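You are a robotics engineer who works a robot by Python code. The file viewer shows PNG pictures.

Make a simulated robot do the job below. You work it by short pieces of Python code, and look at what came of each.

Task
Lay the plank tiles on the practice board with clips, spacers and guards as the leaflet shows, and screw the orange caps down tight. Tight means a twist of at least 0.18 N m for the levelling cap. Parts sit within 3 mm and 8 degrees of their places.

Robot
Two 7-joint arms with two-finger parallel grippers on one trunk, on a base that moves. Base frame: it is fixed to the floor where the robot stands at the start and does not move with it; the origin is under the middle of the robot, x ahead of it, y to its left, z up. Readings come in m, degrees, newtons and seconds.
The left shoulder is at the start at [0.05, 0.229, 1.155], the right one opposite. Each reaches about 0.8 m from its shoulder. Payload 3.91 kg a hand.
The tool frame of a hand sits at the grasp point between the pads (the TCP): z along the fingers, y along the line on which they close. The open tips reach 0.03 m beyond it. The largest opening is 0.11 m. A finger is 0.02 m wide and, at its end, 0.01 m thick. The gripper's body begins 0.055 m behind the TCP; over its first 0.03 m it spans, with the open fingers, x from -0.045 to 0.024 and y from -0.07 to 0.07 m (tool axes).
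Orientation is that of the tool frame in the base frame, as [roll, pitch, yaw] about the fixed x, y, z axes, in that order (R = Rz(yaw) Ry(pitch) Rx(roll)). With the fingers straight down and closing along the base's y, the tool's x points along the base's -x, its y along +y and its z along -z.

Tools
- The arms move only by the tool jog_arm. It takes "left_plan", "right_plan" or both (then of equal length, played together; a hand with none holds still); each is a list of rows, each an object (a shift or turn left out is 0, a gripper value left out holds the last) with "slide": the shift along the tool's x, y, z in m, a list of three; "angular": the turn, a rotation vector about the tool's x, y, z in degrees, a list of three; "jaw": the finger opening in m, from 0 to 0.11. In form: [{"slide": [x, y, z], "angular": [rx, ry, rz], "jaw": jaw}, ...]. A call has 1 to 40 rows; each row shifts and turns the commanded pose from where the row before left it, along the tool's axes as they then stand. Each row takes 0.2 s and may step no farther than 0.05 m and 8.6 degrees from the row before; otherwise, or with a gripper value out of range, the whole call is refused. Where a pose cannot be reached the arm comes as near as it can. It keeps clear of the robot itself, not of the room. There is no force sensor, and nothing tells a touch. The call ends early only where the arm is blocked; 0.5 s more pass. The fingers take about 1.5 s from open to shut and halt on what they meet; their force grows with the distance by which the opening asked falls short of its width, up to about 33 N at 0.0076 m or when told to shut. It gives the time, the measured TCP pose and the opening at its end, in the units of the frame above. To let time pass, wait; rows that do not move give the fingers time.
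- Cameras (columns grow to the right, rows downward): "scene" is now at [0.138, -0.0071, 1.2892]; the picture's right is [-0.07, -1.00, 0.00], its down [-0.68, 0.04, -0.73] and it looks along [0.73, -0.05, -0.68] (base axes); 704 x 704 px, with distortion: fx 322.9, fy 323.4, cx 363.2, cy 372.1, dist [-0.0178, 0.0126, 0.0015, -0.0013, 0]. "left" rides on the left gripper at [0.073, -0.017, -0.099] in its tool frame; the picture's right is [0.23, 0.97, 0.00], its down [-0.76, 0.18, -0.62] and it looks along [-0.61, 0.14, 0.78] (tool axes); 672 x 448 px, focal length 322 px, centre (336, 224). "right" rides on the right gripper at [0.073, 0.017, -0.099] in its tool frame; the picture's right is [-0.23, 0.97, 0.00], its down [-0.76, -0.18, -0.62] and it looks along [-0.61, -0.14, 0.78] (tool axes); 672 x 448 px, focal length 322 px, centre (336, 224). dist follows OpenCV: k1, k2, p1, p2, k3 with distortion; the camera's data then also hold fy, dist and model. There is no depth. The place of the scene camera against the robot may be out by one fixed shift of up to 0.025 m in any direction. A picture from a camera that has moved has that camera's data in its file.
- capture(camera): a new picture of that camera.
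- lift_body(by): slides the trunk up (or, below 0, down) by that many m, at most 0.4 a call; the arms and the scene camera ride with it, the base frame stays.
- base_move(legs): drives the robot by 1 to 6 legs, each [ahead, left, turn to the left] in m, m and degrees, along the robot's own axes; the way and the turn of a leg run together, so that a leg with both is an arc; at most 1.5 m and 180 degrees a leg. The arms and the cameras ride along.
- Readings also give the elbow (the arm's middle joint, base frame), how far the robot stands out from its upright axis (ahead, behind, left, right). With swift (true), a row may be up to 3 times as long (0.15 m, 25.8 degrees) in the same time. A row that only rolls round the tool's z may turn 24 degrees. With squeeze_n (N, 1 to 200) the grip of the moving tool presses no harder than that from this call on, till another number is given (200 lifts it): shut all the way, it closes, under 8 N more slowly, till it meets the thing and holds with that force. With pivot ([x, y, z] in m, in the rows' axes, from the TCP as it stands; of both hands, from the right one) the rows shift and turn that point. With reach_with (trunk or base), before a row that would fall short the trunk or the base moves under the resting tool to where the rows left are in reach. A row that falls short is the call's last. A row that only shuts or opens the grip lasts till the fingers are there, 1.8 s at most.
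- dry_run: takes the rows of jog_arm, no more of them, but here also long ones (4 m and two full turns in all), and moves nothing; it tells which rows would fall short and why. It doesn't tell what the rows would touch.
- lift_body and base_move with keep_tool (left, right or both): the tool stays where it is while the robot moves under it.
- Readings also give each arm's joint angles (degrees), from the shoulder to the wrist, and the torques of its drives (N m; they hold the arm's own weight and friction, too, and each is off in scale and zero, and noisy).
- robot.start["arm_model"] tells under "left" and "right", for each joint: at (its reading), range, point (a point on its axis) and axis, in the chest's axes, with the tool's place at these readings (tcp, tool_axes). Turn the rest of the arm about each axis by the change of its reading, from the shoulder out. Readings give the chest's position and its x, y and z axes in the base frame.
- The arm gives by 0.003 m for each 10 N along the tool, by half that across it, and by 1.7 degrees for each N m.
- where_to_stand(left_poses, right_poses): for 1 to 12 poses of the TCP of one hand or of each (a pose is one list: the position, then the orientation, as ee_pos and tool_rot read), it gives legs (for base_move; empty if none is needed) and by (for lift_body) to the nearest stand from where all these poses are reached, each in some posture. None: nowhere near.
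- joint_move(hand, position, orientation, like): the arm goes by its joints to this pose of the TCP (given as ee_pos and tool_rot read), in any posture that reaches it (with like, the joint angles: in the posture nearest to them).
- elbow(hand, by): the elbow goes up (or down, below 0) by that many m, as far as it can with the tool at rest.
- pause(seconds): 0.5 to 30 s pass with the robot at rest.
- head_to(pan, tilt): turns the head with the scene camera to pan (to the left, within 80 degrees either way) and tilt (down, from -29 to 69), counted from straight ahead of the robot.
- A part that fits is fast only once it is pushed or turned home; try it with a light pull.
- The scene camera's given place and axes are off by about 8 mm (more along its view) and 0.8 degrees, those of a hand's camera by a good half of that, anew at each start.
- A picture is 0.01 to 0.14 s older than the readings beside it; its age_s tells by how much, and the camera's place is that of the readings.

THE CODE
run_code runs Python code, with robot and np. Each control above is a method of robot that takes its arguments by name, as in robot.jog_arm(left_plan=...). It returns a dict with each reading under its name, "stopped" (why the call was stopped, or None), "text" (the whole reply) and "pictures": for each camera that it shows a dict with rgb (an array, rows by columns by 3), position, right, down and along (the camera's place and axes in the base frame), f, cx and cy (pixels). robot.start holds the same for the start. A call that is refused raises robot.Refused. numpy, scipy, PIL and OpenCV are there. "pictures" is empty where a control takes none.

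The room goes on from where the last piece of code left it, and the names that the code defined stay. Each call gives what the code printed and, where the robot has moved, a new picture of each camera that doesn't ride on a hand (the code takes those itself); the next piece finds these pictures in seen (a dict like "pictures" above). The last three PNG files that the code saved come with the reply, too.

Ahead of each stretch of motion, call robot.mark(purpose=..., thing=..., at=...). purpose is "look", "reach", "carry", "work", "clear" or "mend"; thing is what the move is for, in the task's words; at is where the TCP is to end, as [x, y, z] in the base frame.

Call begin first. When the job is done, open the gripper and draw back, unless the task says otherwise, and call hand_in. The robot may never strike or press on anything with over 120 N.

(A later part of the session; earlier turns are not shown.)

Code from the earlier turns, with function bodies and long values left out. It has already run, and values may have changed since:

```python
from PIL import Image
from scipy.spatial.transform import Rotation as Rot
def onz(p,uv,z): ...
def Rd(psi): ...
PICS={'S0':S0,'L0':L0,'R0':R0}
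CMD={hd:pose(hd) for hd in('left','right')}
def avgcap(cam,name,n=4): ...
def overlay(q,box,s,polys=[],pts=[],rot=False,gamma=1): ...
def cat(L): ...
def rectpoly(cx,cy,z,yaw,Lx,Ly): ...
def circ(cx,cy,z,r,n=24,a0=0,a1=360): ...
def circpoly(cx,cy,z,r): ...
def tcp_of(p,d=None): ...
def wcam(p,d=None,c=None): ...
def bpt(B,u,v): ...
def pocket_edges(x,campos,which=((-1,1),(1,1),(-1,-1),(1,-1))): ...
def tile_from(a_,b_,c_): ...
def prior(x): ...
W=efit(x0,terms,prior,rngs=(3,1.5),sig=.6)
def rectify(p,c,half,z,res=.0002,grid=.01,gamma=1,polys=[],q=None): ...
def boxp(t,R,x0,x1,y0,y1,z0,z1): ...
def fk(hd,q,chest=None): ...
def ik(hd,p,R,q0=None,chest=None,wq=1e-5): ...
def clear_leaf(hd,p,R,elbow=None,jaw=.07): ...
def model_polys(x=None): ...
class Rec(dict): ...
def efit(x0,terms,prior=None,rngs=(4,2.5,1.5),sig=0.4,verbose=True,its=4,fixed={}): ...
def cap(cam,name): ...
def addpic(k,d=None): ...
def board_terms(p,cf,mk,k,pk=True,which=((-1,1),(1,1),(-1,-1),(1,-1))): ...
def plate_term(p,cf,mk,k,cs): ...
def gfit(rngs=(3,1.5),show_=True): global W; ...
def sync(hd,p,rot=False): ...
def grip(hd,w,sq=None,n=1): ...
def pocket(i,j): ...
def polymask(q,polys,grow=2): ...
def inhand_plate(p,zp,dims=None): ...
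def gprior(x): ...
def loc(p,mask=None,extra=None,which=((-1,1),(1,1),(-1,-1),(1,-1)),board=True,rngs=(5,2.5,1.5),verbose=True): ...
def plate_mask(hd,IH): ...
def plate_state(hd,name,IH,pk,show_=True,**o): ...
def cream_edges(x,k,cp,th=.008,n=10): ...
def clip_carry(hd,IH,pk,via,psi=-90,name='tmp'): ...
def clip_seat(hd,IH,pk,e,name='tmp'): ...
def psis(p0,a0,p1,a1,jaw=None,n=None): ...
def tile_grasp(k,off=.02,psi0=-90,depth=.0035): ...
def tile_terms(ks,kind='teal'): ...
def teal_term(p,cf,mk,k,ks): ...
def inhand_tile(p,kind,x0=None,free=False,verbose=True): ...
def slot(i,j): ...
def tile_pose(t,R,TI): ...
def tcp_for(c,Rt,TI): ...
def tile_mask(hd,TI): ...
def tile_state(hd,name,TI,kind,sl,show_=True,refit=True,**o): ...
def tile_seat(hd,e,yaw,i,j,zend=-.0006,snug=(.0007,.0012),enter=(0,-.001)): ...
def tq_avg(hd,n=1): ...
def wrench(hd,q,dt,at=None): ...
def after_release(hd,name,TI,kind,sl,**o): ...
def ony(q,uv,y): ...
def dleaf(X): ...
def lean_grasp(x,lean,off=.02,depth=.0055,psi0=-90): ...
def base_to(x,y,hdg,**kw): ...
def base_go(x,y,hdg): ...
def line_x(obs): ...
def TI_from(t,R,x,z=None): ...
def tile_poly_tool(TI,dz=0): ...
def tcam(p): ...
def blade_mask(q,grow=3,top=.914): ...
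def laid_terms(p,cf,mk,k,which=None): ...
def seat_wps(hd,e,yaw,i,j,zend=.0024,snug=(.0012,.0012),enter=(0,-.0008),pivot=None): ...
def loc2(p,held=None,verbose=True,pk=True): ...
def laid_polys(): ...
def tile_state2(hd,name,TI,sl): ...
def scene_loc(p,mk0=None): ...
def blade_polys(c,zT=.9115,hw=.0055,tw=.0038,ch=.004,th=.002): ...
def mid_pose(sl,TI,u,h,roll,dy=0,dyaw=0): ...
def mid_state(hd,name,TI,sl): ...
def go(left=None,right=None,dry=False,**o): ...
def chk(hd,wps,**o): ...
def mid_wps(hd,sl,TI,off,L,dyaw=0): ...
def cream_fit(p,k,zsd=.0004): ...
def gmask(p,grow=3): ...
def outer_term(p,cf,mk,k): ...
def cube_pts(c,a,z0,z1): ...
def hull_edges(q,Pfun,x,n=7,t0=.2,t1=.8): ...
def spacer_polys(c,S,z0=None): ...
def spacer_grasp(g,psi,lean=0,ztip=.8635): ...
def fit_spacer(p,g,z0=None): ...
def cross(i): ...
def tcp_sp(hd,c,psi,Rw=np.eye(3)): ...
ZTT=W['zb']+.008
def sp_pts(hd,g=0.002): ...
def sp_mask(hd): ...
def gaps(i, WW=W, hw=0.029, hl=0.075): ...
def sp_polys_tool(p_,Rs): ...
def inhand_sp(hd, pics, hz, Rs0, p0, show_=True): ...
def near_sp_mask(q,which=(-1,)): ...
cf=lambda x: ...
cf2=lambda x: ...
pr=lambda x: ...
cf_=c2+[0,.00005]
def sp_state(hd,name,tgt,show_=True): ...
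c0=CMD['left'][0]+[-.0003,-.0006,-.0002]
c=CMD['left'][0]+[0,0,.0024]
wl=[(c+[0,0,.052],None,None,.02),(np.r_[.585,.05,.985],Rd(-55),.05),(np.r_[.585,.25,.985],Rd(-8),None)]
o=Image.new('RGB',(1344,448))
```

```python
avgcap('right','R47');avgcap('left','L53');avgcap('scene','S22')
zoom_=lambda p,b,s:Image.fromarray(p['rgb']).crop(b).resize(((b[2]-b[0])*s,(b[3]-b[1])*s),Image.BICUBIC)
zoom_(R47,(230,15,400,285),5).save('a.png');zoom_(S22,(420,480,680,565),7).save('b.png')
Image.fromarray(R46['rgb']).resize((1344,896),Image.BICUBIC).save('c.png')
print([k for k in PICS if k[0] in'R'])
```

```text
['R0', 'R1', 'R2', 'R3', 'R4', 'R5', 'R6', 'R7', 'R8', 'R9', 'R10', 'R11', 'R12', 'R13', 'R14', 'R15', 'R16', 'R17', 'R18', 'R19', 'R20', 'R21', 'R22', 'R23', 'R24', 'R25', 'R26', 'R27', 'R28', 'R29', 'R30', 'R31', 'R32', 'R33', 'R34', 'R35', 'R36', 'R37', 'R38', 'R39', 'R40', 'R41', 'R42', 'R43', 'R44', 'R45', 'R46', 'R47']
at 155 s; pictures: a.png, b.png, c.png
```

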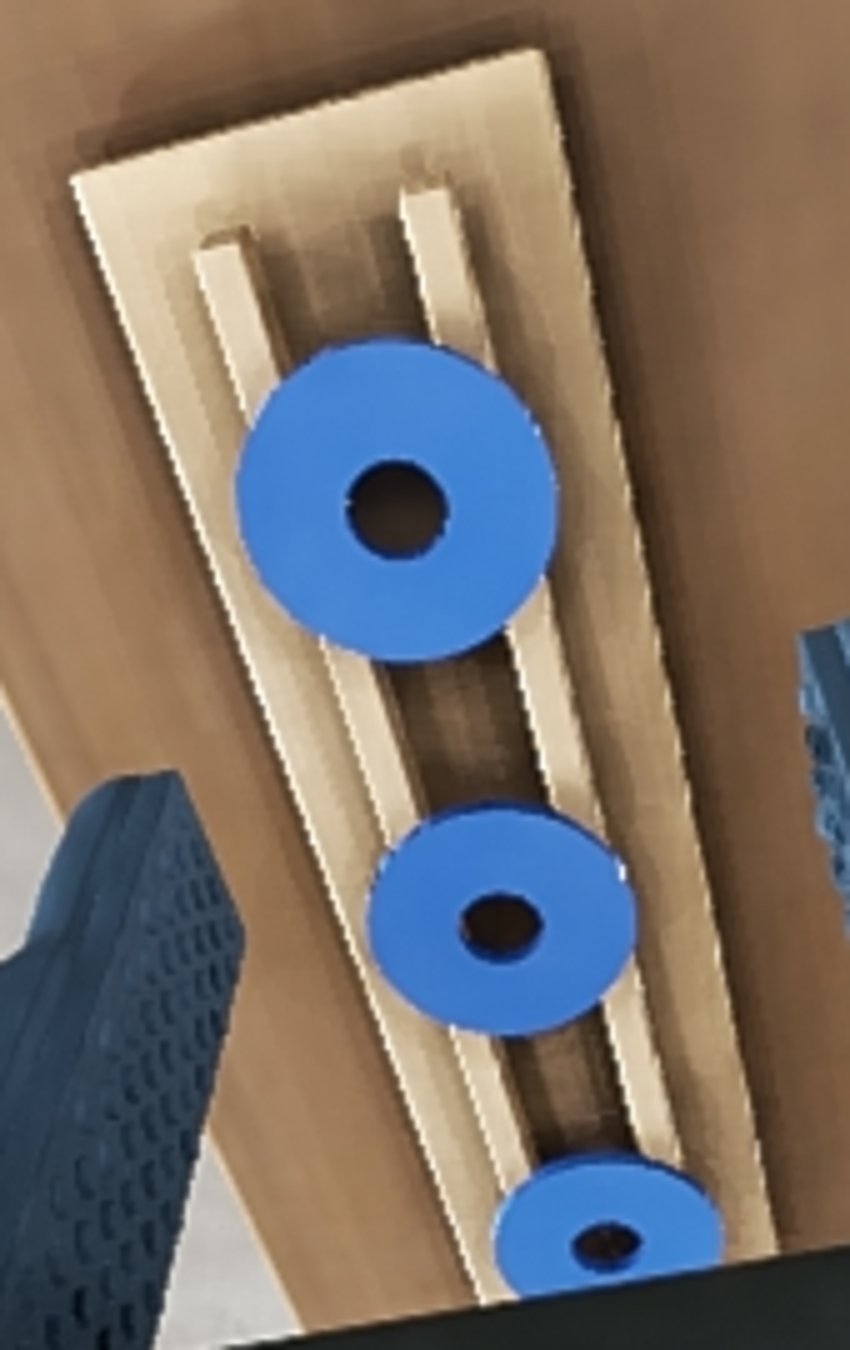

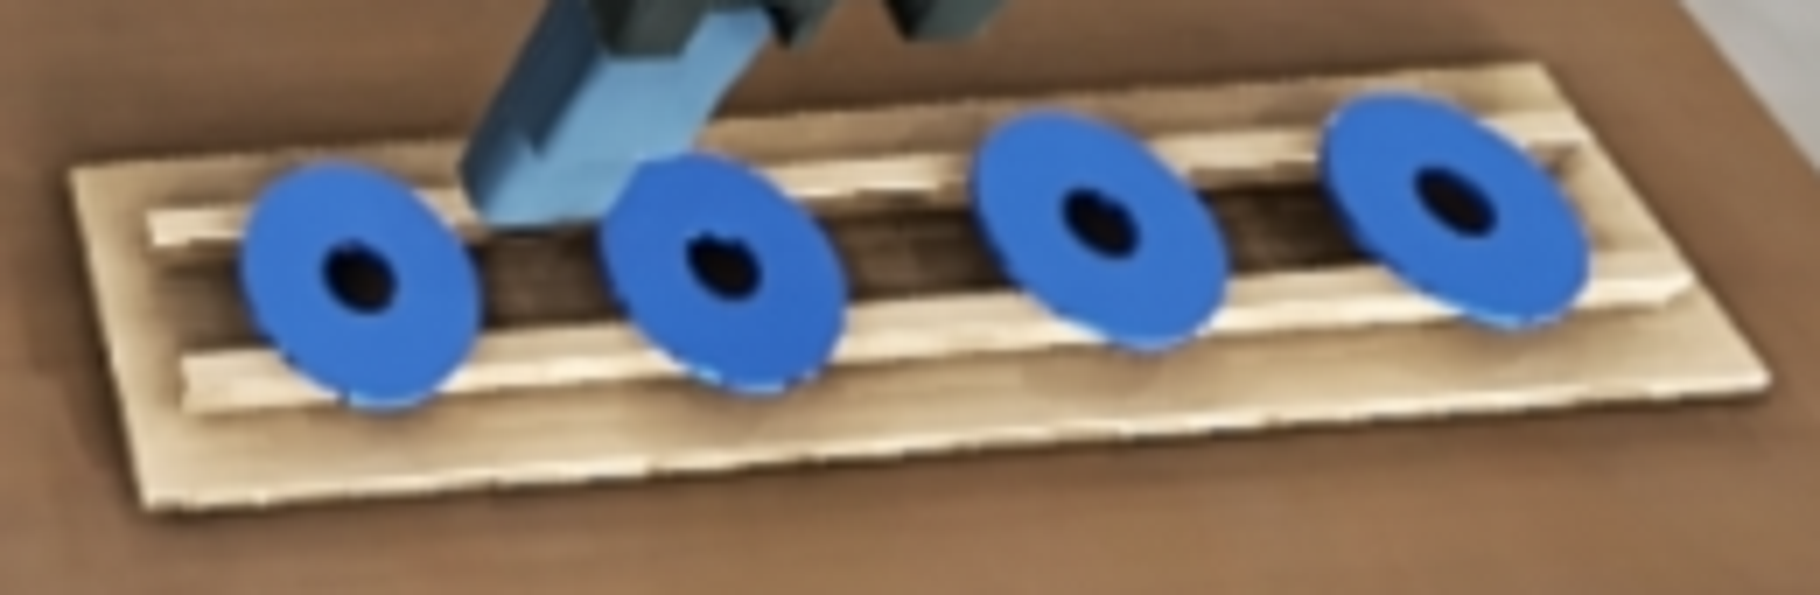

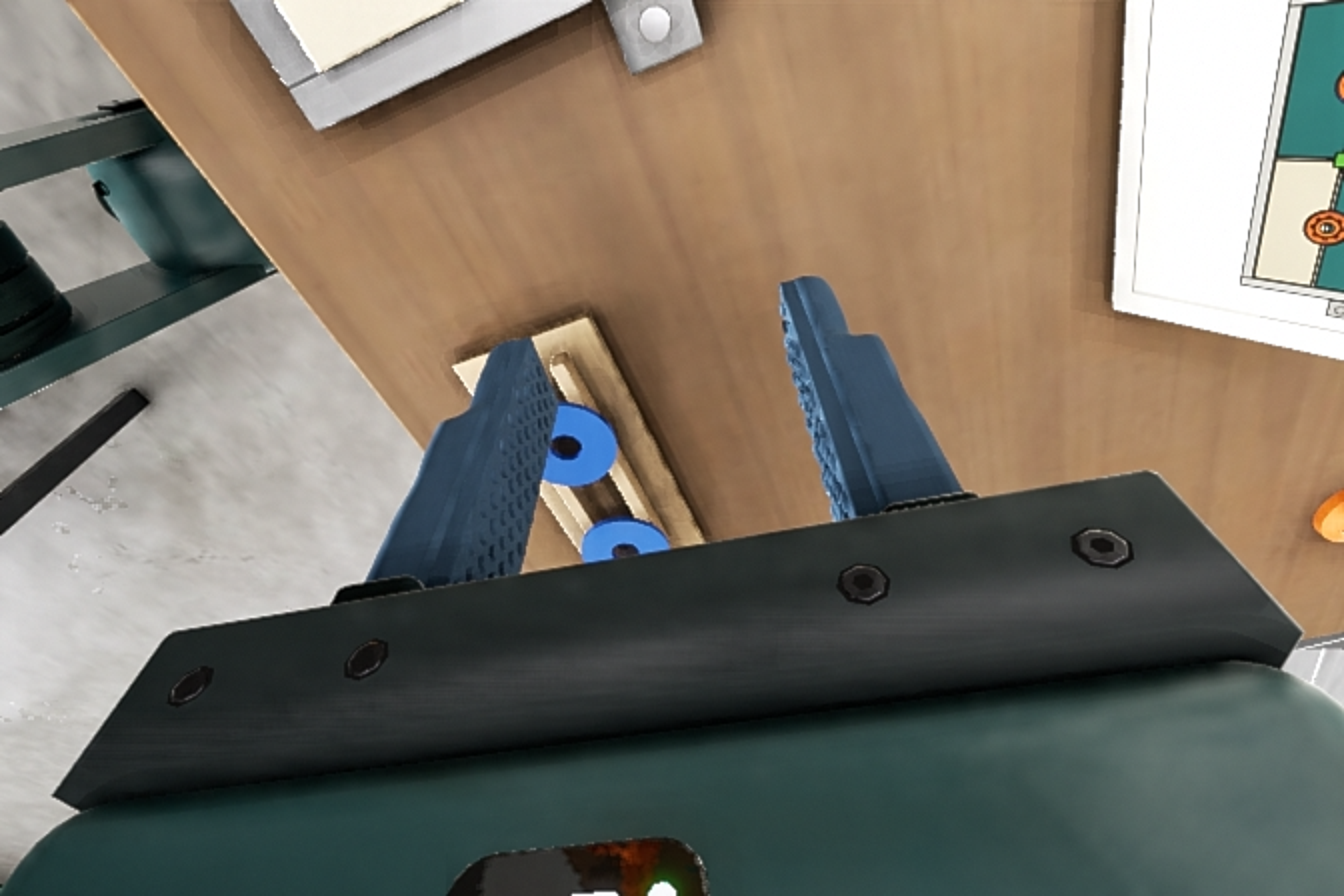

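```python
def washer_edges(c,zt,th,r,rh,cp,n=32,hole=True,N=None):
    # silhouette of a flat washer seen from cp (side choice is made from the start values)
    t=np.radians(np.arange(n)*360/n+3);O=np.c_[np.cos(t),np.sin(t),0*t];T=np.c_[-np.sin(t),np.cos(t),0*t]
    C=np.r_[c[:2],zt];near=(O@(cp-C))>r
    P=C+r*O;P[near,2]-=th;L=[(P,T,O)]
    if hole:
        O2=O[::2];far=(O2@(cp-C))<rh;P2=C+rh*O2;P2[far,2]-=th;L.append((P2,T[::2],-O2))
    return cat(L)
scene_loc(S22,polymask(wcam(S22,np.zeros(6)),[np.r_[rectpoly(.5488,-.0858,ZTT,0,.09,.03),rectpoly(.5488,-.0858,ZTT+.018,0,.09,.03)]],2))
T=[];x0={'zg':W['zg'],'th':.0025,'rg':W['rg'],'rh':.0065,**{'g%d'%k:W['g%d'%k].copy() for k in(1,2,3,4)}}
for nm,ks in(('R47',(1,2,3)),('R46',(1,2)),('S22',(1,3,4))):
    p=PICS[nm];x0['d'+nm]=p.get('dd',np.zeros(6)).copy();cf=lambda x,nm=nm:wcam(PICS[nm],x['d'+nm]);cp=wcam(p)['position']
    for k in ks: T.append((p,cf,lambda x,k=k,cp=cp:washer_edges(x['g%d'%k],x['zg'],x['th'],x['rg'],x['rh'],cp),'blue',gmask(p),nm+'g%d'%k))
    if nm!='R47': T.append(outer_term(p,cf,gmask(p),nm))
pr=lambda x:np.concatenate([(x['d'+nm]-x0['d'+nm]*(nm=='S22'))/np.array([.0008]*3+[.0012]*3) for nm in('R47','R46','S22')])
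x=efit(x0,T,pr,rngs=(4,2,1.5),fixed=W)
for k in x0: print(k,np.round(x[k]*1e3,2),np.round(efit.sd[k]*1e3,2))
q=wcam(R47,x['dR47'])
overlay(q,(250,60,380,285),6,[circpoly(*x['g%d'%k],z,r) for k in(1,2,3) for z in(x['zg'],x['zg']-x['th']) for r in(x['rg'],x['rh'])]).save('a.png')
```

```text
fit out:139/0.17 NL:47/0.33 NR:21/0.35 FL:44/0.39 FR:18/0.17 MR:35/0.40 ML:18/0.37
fit R47g1:48/0.28 R47g2:48/0.23 R47g3:34/0.30 R46g1:28/0.23 R46g2:22/0.22 R46out:20/0.12 S22g1:48/0.16 S22g3:48/0.24 S22g4:48/0.27 S22out:140/0.10
zg 866.66 0.37
th 2.51 0.19
rg 20.9 0.06
rh 6.29 0.06
g1 [ 460.18 -384.04] [0.16 0.22]
g2 [ 457.89 -450.92] [0.19 0.31]
g3 [ 460.2  -523.71] [0.21 0.4 ]
g4 [ 459.45 -591.8 ] [0.26 0.53]
dR47 [ 0.17  0.37  0.28 -0.27  0.14  0.1 ] [0.22 0.22 0.42 1.12 1.18 0.92]
dR46 [ 0.09  0.12  0.8  -0.01  0.17 -0.32] [0.25 0.13 0.35 1.13 1.17 0.94]
dS22 [-0.84 -0.06  0.12  0.92  1.86  0.65] [0.33 0.39 0.33 0.73 0.77 0.56]
at 155 s; pictures: a.png
```

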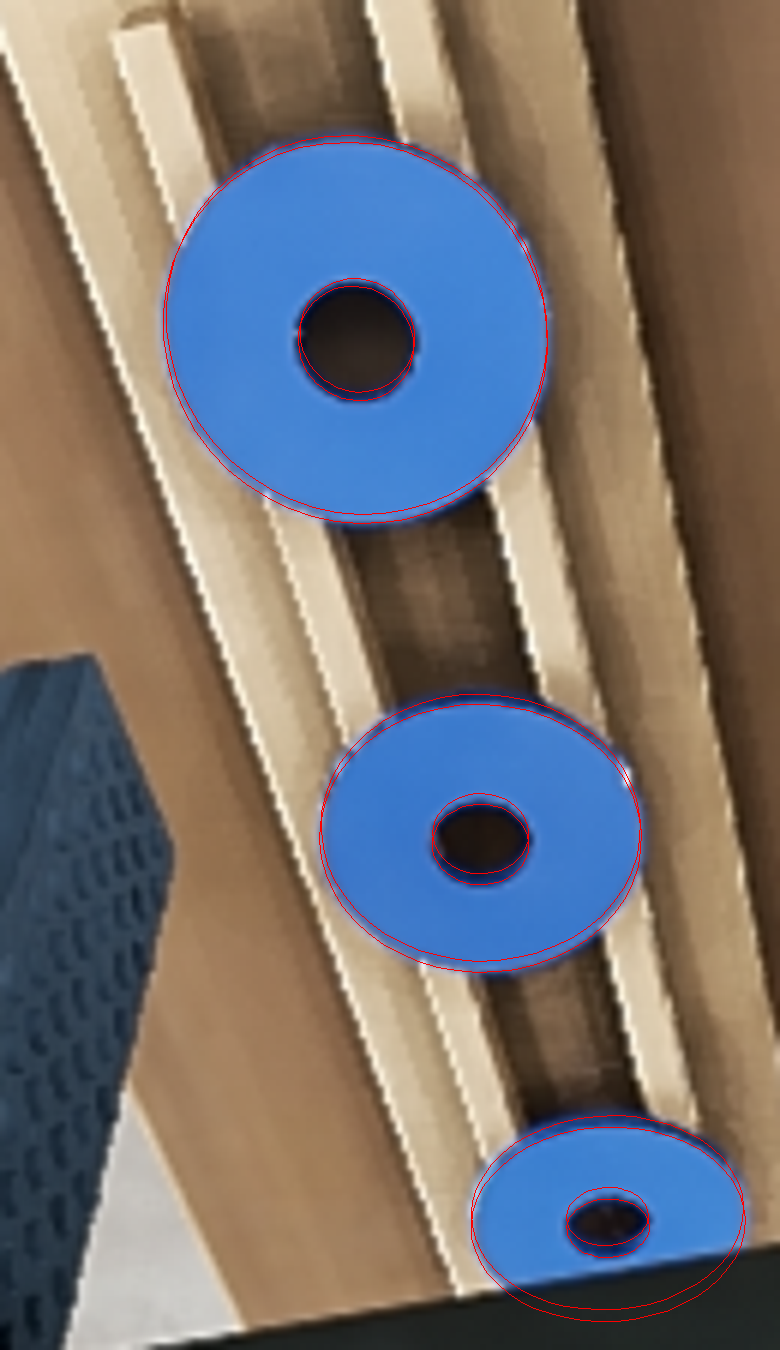

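```python
for k in('zg','rg','g1','g2','g3','g4'): W[k]=x[k]
W['th']=x['th'];W['rh']=x['rh']
for nm in('R47','R46','S22'): PICS[nm]['dd']=x['d'+nm]
o=Image.new('RGB',(1800,900));o.paste(zoom_(L53,(305,55,395,145),10),(0,0));o.paste(zoom_(L53,(435,105,525,195),10),(900,0));o.save('a.png')
Image.fromarray(L52['rgb']).resize((1344,896),Image.BICUBIC).save('b.png')
# leaflet step 6 close-up
print([(k,PICS[k]['position'].round(2) if hasattr(PICS[k]['position'],'round') else np.round(PICS[k]['position'],2)) for k in PICS if k[0]=='R'][:48])
zoom_(S22,(255,320,445,405),8).save('c.png')
```

```text
[('R0', array([ 0.22, -0.17,  1.21])), ('R1', array([ 0.29, -0.46,  1.22])), ('R2', array([ 0.52, -0.56,  1.22])), ('R3', array([ 0.81, -0.61,  1.13])), ('R4', array([ 0.85, -0.56,  1.04])), ('R5', array([ 0.85, -0.55,  0.99])), ('R6', array([ 0.85, -0.55,  1.  ])), ('R7', array([ 0.54, -0.09,  1.01])), ('R8', array([ 0.53, -0.09,  1.01])), ('R9', array([ 0.61, -0.51,  1.01])), ('R10', array([ 0.61, -0.51,  0.98])), ('R11', array([ 0.61, -0.51,  0.98])), ('R12', array([ 0.5 , -0.11,  1.  ])), ('R13', array([ 0.5 , -0.11,  1.  ])), ('R14', array([ 0.5 , -0.11,  1.  ])), ('R15', array([ 0.5 , -0.11,  1.  ])), ('R16', array([ 0.72, -0.48,  1.1 ])), ('R17', array([ 0.94, -0.33,  1.03])), ('R18', array([ 0.94, -0.3 ,  1.  ])), ('R19', array([ 0.94, -0.3 ,  1.  ])), ('R20', array([ 0.94, -0.4 ,  1.04])), ('R21', array([ 0.63, -0.2 ,  1.03])), ('R22', array([ 0.63, -0.2 ,  1.02])), ('R23', array([ 0.63, -0.2 ,  1.02])), ('R24', array([ 0.63, -0.2 ,  1.02])), ('R25', array([ 0.63, -0.2 ,  1.02])), ('R26', array([ 0.63, -0.2 ,  1.02])), ('R27', array([ 0.71, -0.46,  1.01])), ('R28', array([ 0.71, -0.46,  0.98])), ('R29', array([ 0.71, -0.46,  0.98])), ('R30', array([ 0.71, -0.46,  0.99])), ('R31',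 array([ 0.55, -0.11,  1.05])), ('R32', array([ 0.55, -0.11,  1.04])), ('R33', array([ 0.57, -0.11,  1.01])), ('R34', array([ 0.57, -0.11,  1.  ])), ('R35', array([ 0.57, -0.11,  1.  ])), ('R36', array([ 0.57, -0.11,  1.  ])), ('R37', array([ 0.72, -0.45,  1.03])), ('R38', array([ 0.72, -0.45,  1.03])), ('R39', array([ 0.72, -0.44,  1.  ])), ('R40', array([ 0.72, -0.44,  1.  ])), ('R41', array([ 0.47, -0.07,  1.03])), ('R42', array([ 0.47, -0.07,  1.03])), ('R43', array([ 0.47, -0.07,  1.02])), ('R44', array([ 0.47, -0.07,  1.02])), ('R45', array([ 0.47, -0.07,  1.02])), ('R46', array([ 0.56, -0.24,  1.07])), ('R47', array([ 0.49, -0.31,  1.07]))]
at 155 s; pictures: a.png, b.png, c.png
```

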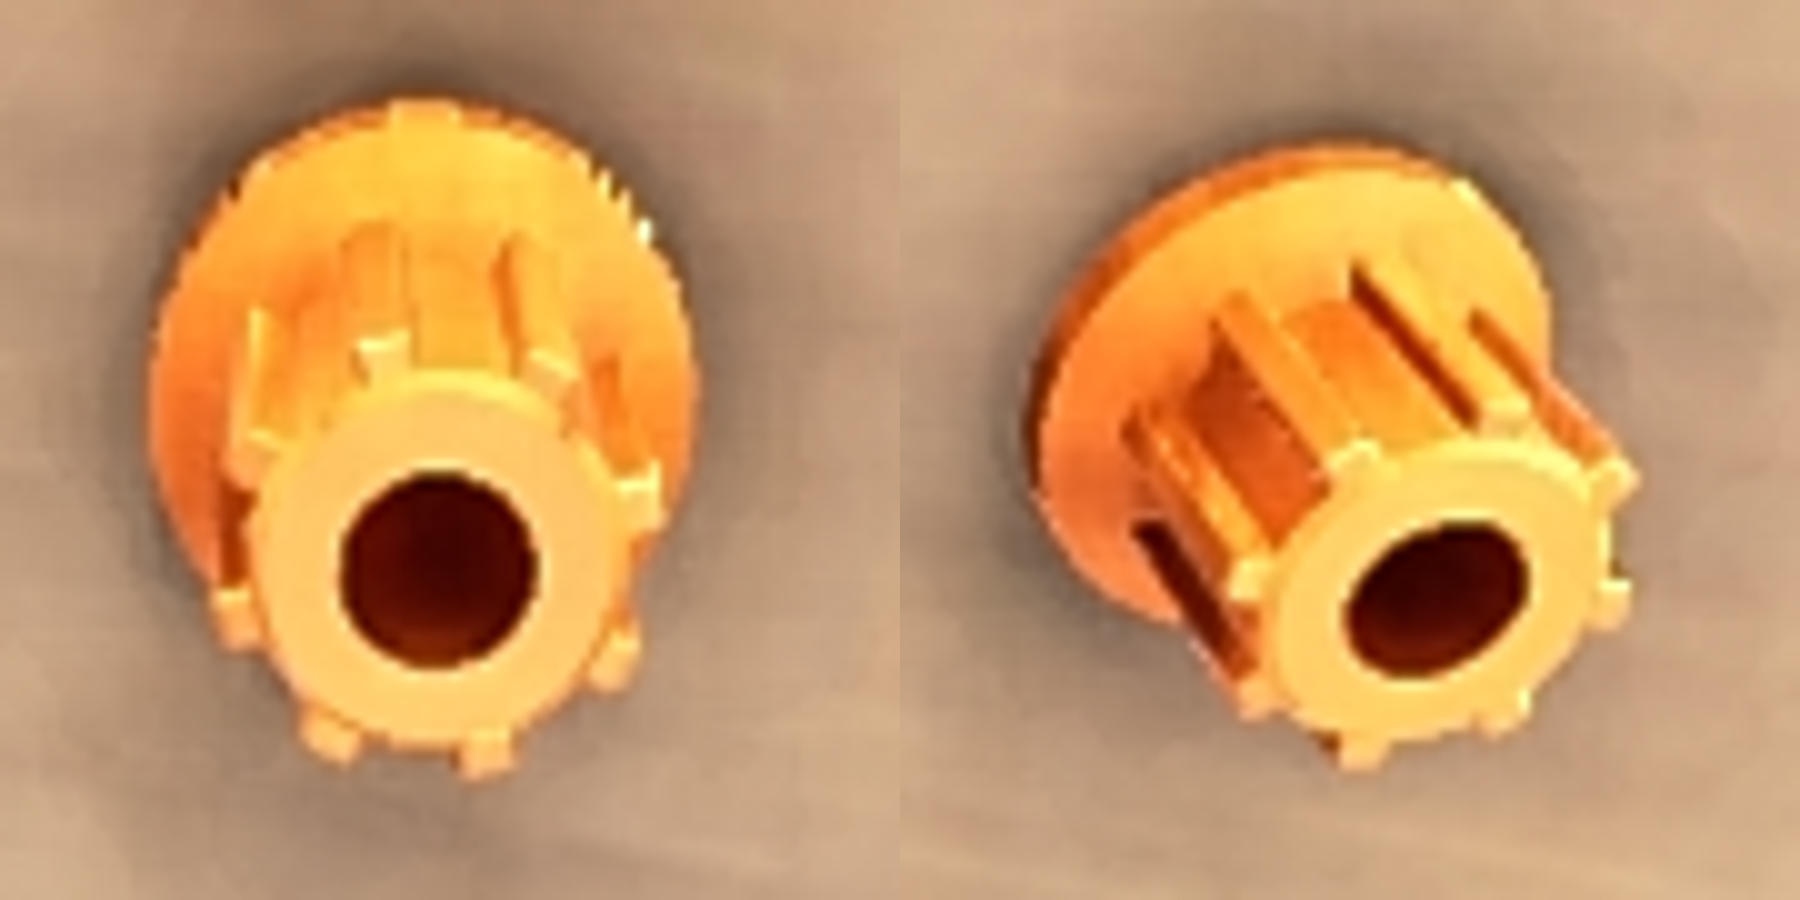

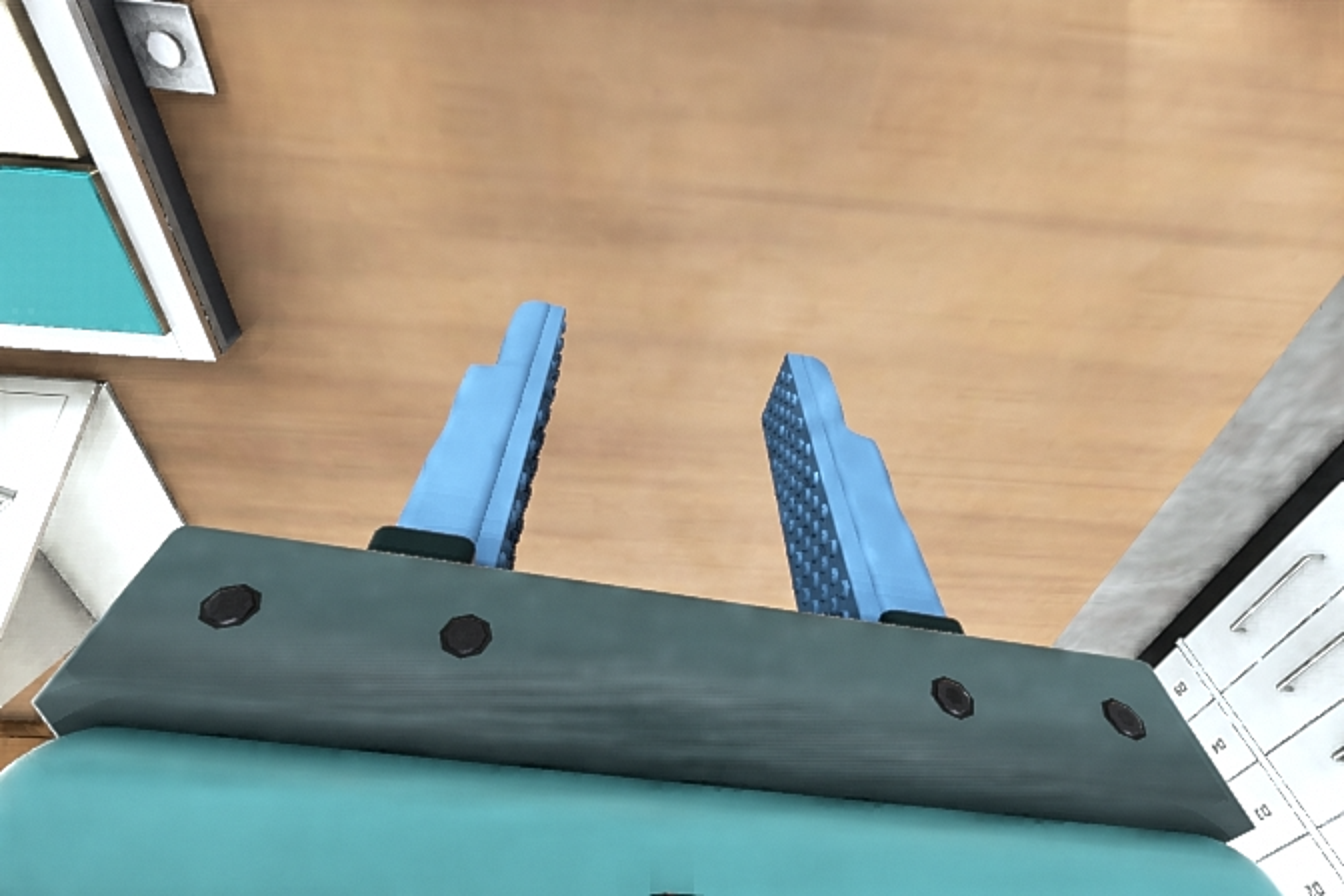

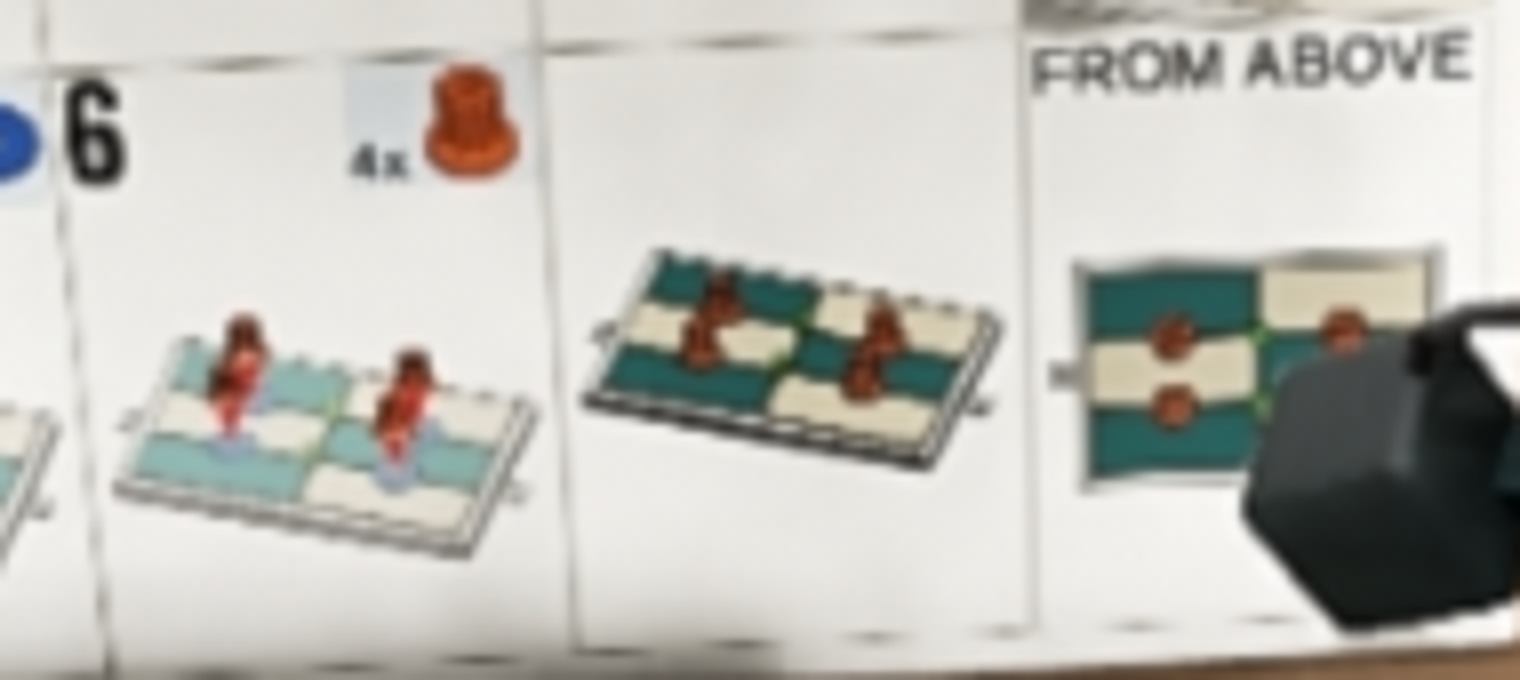

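```python
ZTAB=.8482
def cap_terms(p,cf,key,x,z0f=lambda x:ZTAB,mk=None,lab=''):
    q=cf(x);cp=q['position'];c=x[key];z0=z0f(x);mk=gmask(p) if mk is None else mk
    body=polymask(q,[np.r_[circ(*c[:2],z0+.008,.0152)[0],circ(*c[:2],z0+x['ch'],.0152)[0]]],1)
    t=np.radians(np.arange(40)*9+2);O=np.c_[np.cos(t),np.sin(t),0*t];T=np.c_[-np.sin(t),np.cos(t),0*t];near=(O@(cp-np.r_[c[:2],z0]))>x['crf']
    def fl(x):
        P=np.r_[x[key][:2],z0f(x)]+x['crf']*O;P[~near,2]+=x['cft'];return P,T,O
    return [(p,cf,fl,'orange',mk|body,lab+'fl'),(p,cf,lambda x:circ(*x[key][:2],z0f(x)+x['ch'],x['crh'],20),'dark',mk,lab+'hole')]
def cap_polys(c,z0,x=None,ph=None):
    x=W if x is None else x
    o=[circpoly(*c[:2],z0,x['crf']),circpoly(*c[:2],z0+x['cft'],x['crf']),circpoly(*c[:2],z0+x['ch'],x['crh']),(circpoly(*c[:2],z0+x['ch'],.012),'cyan')]
    if ph is not None:
        for k in range(8):
            a=np.radians(ph+45*k);u=np.r_[np.cos(a),np.sin(a)]*.0132+c[:2];o.append((rectpoly(*u,z0+x['ch']-.002,ph+45*k,.0026,.0032),'blue'))
    return o
p=L53;t,R=loc2(p,pk=False)
q=wcam(p);x={'crf':.02,'cft':.004,'ch':.036,'crh':.0062}
for k,uv in((1,(348.5,111.5)),(2,(488,164.5)),(3,(640,219))): x['c%d'%k]=onz(q,uv,ZTAB+.036)[:2]
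print(x);cf=lambda x:q
for rn in((6,4),(3,2,1.5)):
    T=[t_ for k in(1,2,3) for t_ in cap_terms(p,cf,'c%d'%k,x,lab=str(k))];x=efit(x,T,rngs=rn,fixed=W)
for k in x: print(k,np.round(x[k]*1e3,2),np.round(efit.sd[k]*1e3,2))
o=Image.new('RGB',(1800,900));PP=[P for k in(1,2,3) for P in cap_polys(x['c%d'%k],ZTAB,x)]
o.paste(overlay(q,(305,55,395,145),10,PP),(0,0));o.paste(overlay(q,(435,105,525,195),10,PP),(900,0));o.save('a.png')
```

```text
fit out:50/0.20 NL:30/0.16 FL:29/0.34 ML:17/0.77
d [-0.662  -0.2427 -0.8288  0.2738 -0.1394  0.3862] sd [0.1636 0.162  0.3538]
{'crf': 0.02, 'cft': 0.004, 'ch': 0.036, 'crh': 0.0062, 'c1': array([0.4433, 0.186 ]), 'c2': array([0.4582, 0.2896]), 'c3': array([0.4763, 0.4324])}
fit 1fl:24/0.19 1hole:20/0.16 2fl:25/0.16 2hole:20/0.25 3fl:25/0.24 3hole:20/0.21
fit 1fl:25/0.17 1hole:20/0.16 2fl:25/0.15 2hole:20/0.22 3fl:26/0.25 3hole:20/0.23
B [548.73 -85.74 -75.28] [1000000. 1000000. 1000000.]
zb 863.89 1000000.0
zr 868.6 1000000.0
pitch [ 60.69 152.91] [1000000. 1000000.]
pk [32.47 35.59] [1000000. 1000000.]
pd 0.02 1000000.0
outer [205.12 328.46] [1000000. 1000000.]
inner [181.2 304.4] [1000000. 1000000.]
tF [   695.03    240.67 -16082.44] [1000000. 1000000. 1000000.]
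tN [  560.93   278.13 19884.01] [1000000. 1000000. 1000000.]
tR [ 691.87 -509.49 2060.3 ] [1000000. 1000000. 1000000.]
tdim [ 57.67 149.55] [1000000. 1000000.]
zt 856.5 1000000.0
cS [-8.73  2.19 -3.15 -3.86 -1.4   3.53] [1000000. 1000000. 1000000. 1000000. 1000000. 1000000.]
cL [ 3.95 -0.58 -0.01 -4.    2.23  6.86] [1000000. 1000000. 1000000. 1000000. 1000000. 1000000.]
cR [-1.34  1.06 -2.22  4.15  8.73  4.24] [1000000. 1000000. 1000000. 1000000. 1000000. 1000000.]
zg 866.66 1000000.0
rg 20.9 1000000.0
g1 [ 460.18 -384.04] [1000000. 1000000.]
g2 [ 457.89 -450.92] [1000000. 1000000.]
g3 [ 460.2  -523.71] [1000000. 1000000.]
g4 [ 459.45 -591.8 ] [1000000. 1000000.]
dL0 [ 0.2  -0.79  0.77 -0.64 -0.52  0.04] [1000000. 1000000. 1000000. 1000000. 1000000. 1000000.]
dL1 [ 0.38 -0.27 -0.05  0.36 -0.12 -0.89] [1000000. 1000000. 1000000. 1000000. 1000000. 1000000.]
dL2 [-0.06 -0.8  -0.82 -0.14  0.93 -0.12] [1000000. 1000000. 1000000. 1000000. 1000000. 1000000.]
dR0 [-0.17  0.05  0.04  0.47  0.41 -0.87] [1000000. 1000000. 1000000. 1000000. 1000000. 1000000.]
dR1 [-0.2  -0.1  -0.89  0.46  0.24 -0.15] [1000000. 1000000. 1000000. 1000000. 1000000. 1000000.]
dR2 [-1.25 -0.64 -0.29 -0.26 -0.12  0.16] [1000000. 1000000. 1000000. 1000000. 1000000. 1000000.]
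dS0 [-0.93  0.04  0.12 -0.15  0.18 -0.27] [1000000. 1000000. 1000000. 1000000. 1000000. 1000000.]
dS1 [-1.09 -0.38  0.25  0.2   0.15  0.5 ] [1000000. 1000000. 1000000. 1000000. 1000000. 1000000.]
dS2 [-0.74  0.39  0.05 -0.3   1.31 -0.01] [1000000. 1000000. 1000000. 1000000. 1000000. 1000000.]
cA [  819.55   186.76 17218.87] [1000000. 1000000. 1000000.]
cB [   699.76    102.42 -15736.72] [1000000. 1000000. 1000000.]
cC [  800.49    95.87 24823.43] [1000000. 1000000. 1000000.]
cD [  836.64  -479.08 20461.89] [1000000. 1000000. 1000000.]
plate [32.59 35.51] [1000000. 1000000.]
zp 850.67 1000000.0
hx 9.54 1000000.0
ztip 29.83 1000000.0
dL3 [ 0.56  0.61 -0.84  0.19 -0.23  0.35] [1000000. 1000000. 1000000. 1000000. 1000000. 1000000.]
dL4a [ 0.15  1.15  0.23 -0.21  0.74  0.98] [1000000. 1000000. 1000000. 1000000. 1000000. 1000000.]
dL5 [ 0.46  0.16 -0.01 -0.7   0.88  0.25] [1000000. 1000000. 1000000. 1000000. 1000000. 1000000.]
dL14 [-1.11 -0.35 -0.07 -0.09 -0.07 -0.9 ] [1000000. 1000000. 1000000. 1000000. 1000000. 1000000.]
tC [  903.9    165.43 -2967.35] [1000000. 1000000. 1000000.]
dL18 [-1.34  0.1  -0.29  0.16  0.4   0.28] [1000000. 1000000. 1000000. 1000000. 1000000. 1000000.]
dR3 [-0.3  -0.25  0.23  0.39 -0.7   0.24] [1000000. 1000000. 1000000. 1000000. 1000000. 1000000.]
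tD [   582.88   -562.94 -13505.81] [1000000. 1000000. 1000000.]
dL16 [0.23 0.25 1.08 0.54 0.52 0.57] [1000000. 1000000. 1000000. 1000000. 1000000. 1000000.]
dR4 [-0.55 -0.89  0.15  0.15 -0.05 -0.08] [1000000. 1000000. 1000000. 1000000. 1000000. 1000000.]
dL22 [ 0.38 -0.55  0.24 -0.17 -0.17  0.58] [1000000. 1000000. 1000000. 1000000. 1000000. 1000000.]
dR7 [ 0.48  0.2  -0.14  0.43 -0.11  0.37] [1000000. 1000000. 1000000. 1000000. 1000000. 1000000.]
dR9 [ 0.53  0.77 -0.08 -0.29  0.1   0.71] [1000000. 1000000. 1000000. 1000000. 1000000. 1000000.]
tH [ 922.72 -263.93  978.3 ] [1000000. 1000000. 1000000.]
dR17 [ 0.23  0.    0.09  0.02 -0.03 -0.02] [1000000. 1000000. 1000000. 1000000. 1000000. 1000000.]
sNL [487.05  -8.31  -1.39] [1000000. 1000000. 1000000.]
sNR [ 487.57 -162.87  334.08] [1000000. 1000000. 1000000.]
sFL [610.22  -8.51  16.7 ] [1000000. 1000000. 1000000.]
dS5 [-1.15  0.09  0.21  0.64  1.32 -0.52] [1000000. 1000000. 1000000. 1000000. 1000000. 1000000.]
dS6 [ 1.76  0.82 -0.25  0.35 -1.44  0.1 ] [1000000. 1000000. 1000000. 1000000. 1000000. 1000000.]
dR21 [-0.06 -1.31  0.37 -1.13  0.14 -0.94] [1000000. 1000000. 1000000. 1000000. 1000000. 1000000.]
dL34 [ 0.31  0.65 -0.21  0.06 -0.68 -1.06] [1000000. 1000000. 1000000. 1000000. 1000000. 1000000.]
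dL28 [ 0.17  0.8   0.02 -0.05 -0.39 -0.05] [1000000. 1000000. 1000000. 1000000. 1000000. 1000000.]
dR15 [ 0.85 -0.   -0.37 -0.02 -0.1  -0.05] [1000000. 1000000. 1000000. 1000000. 1000000. 1000000.]
sFR [ 609.56 -162.36 -122.47] [1000000. 1000000. 1000000.]
dS10 [ 1.83  0.7  -0.39  0.55 -1.38  0.18] [1000000. 1000000. 1000000. 1000000. 1000000. 1000000.]
dR26 [ 0.42 -1.09  0.32  0.43 -0.2   0.83] [1000000. 1000000. 1000000. 1000000. 1000000. 1000000.]
dR27 [ 0.01  0.65  0.52  0.2  -0.04 -0.11] [1000000. 1000000. 1000000. 1000000. 1000000. 1000000.]
sMR [ 548.21 -162.86 -223.87] [1000000. 1000000. 1000000.]
sML [548.05 -10.2  -51.24] [1000000. 1000000. 1000000.]
th 2.51 1000000.0
rh 6.29 1000000.0
crf 19.06 0.07
cft 4.62 0.43
ch 34.54 0.16
crh 6.07 0.04
c1 [443.91 186.1 ] [0.09 0.06]
c2 [458.76 290.74] [0.09 0.11]
c3 [477.78 434.49] [0.09 0.18]
at 155 s; pictures: a.png
```

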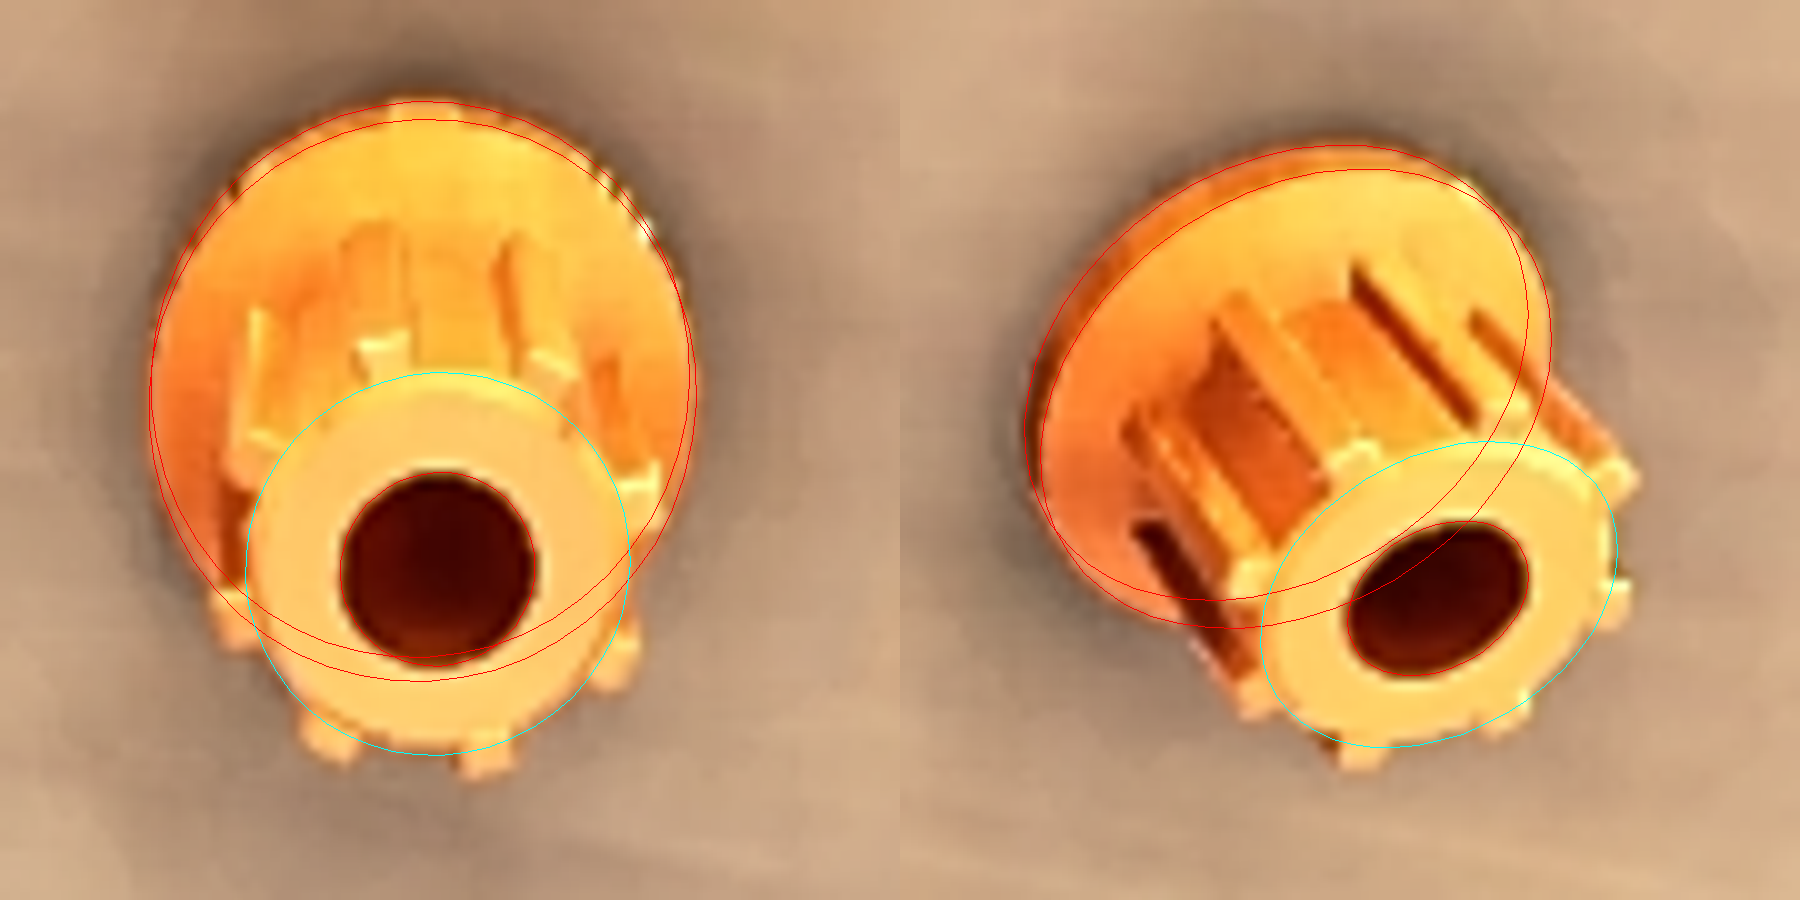

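```python
for k in('crf','cft','ch','crh','c1','c2','c3'): W[k]=x[k]
ZM=.027
def guard_tool(hd,p,c0,tilt=True,show_=True,extra=None,rn=((5,3),(2,1.5))):
    # pose of a guard in the tool frame: centre of its top face, and its tilt
    q=tcam(p);mk=gmask(p,2) if extra is None else gmask(p,2)|extra;x={'c':np.array(c0,float),'r':np.zeros(2)};F=np.diag([1.,-1,-1])
    for r_ in rn:
        E=washer_edges([0,0],0,W['th'],W['rg'],W['rh'],F@(q['position']-x['c']),n=48)
        def ed(x):
            Q=Rot.from_rotvec(np.r_[x['r'],0]).as_matrix()@F;return x['c']+E[0]@Q.T,E[1]@Q.T,E[2]@Q.T
        x=efit(x,[(p,lambda x:q,ed,'blue',mk,'guard')],lambda x:x['r']/(.05 if tilt else .002),rngs=r_,verbose=r_==rn[-1])
    print('guard top centre in tool mm',(x['c']*1e3).round(2),'tilt',np.degrees(x['r']).round(1),'sd',(efit.sd['c']*1e3).round(2),np.degrees(efit.sd['r']).round(1))
    Q=Rot.from_rotvec(np.r_[x['r'],0]).as_matrix()@F
    if show_: overlay(q,(250,90,410,240),7,[x['c']+circpoly(0,0,z,r)@Q.T for z in(0,-W['th']) for r in(W['rg'],W['rh'])]).save('a.png')
    return x['c'],Q
def guard_grasp(k): return np.r_[W['g%d'%k],W['zg']-W['th']/2+ZM]
sync('right',R47,rot=True)
g=guard_grasp(1);wr=[(g+[0,0,.03],Rd(-90),None,.03),(g,None,None,.015)]
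assert chk('right',wr)>.012
robot.mark(purpose='reach',thing='blue guard',at=[float(v) for v in g])
go(right=wr)
p=avgcap('right','R48',2);gc,GQ=guard_tool('right',p,[0,0,ZM-.00125],tilt=False)
```

```text
sync right [0.57 0.79 0.19] [0.25 0.17 0.26]
right 5 rows; leaflet clearance 0.167, ik err 0.0000, joint margin 7 q end [  76.   47.  -91.  136. -105.   89.   -1.]
right p [ 0.4591 -0.3844  0.8938] psi -90.0 tiltvec [-0.003  0.005] err mm [-1.1 -0.4  1.4] rot err [0.3 0.2 0. ] jaw 0.0558 
   q [74.4, 47.7, -90.8, 135.4, -106.0, 88.6, -2.2] tq [12.41, 1.99, 5.02, 2.12, -0.11, -0.07, -0.03] elbow [0.4303, -0.6831, 1.0948]
t 156.5 chest [0.1654, -0.2393, 1.1564]
fit guard:72/0.48
guard top centre in tool mm [ 0.21  0.44 25.19] tilt [-0.  -0.1] sd [0.11 0.05 0.19] [0.1 0.1]
at 157 s; pictures: scene, a.png
```

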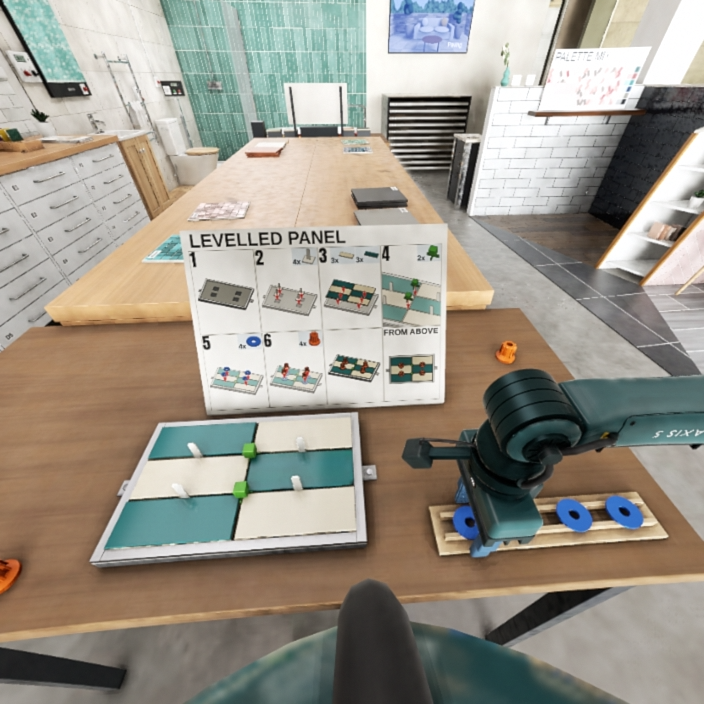

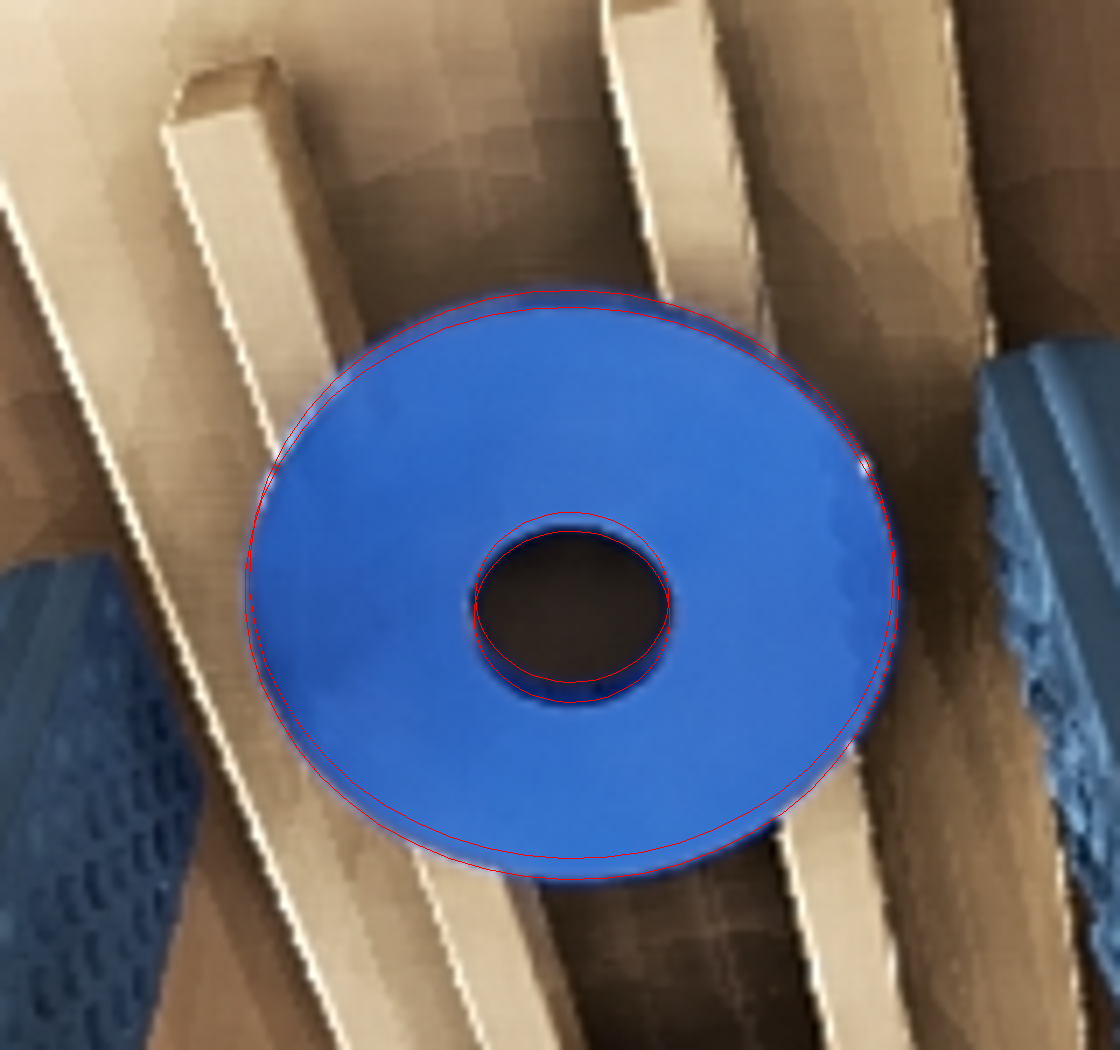

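```python
grip('right',0.0,20)
p=avgcap('right','R49',2);gc,GQ=guard_tool('right',p,gc)
print(tcp_of(R48)[0],tcp_of(R49)[0],R48['fk'][0],R49['fk'][0])
```

```text
right jaw 0.0413 t 157.5
fit guard:59/0.36
guard top centre in tool mm [-0.03 -0.39 25.94] tilt [-1.3 -1.8] sd [0.2  0.07 0.4 ] [0.5 0.5]
[ 0.4588 -0.3836  0.8933] [ 0.4589 -0.3838  0.8932] [ 0.4599 -0.3847  0.8944] [ 0.4598 -0.3847  0.894 ]
at 158 s; pictures: scene, a.png
```

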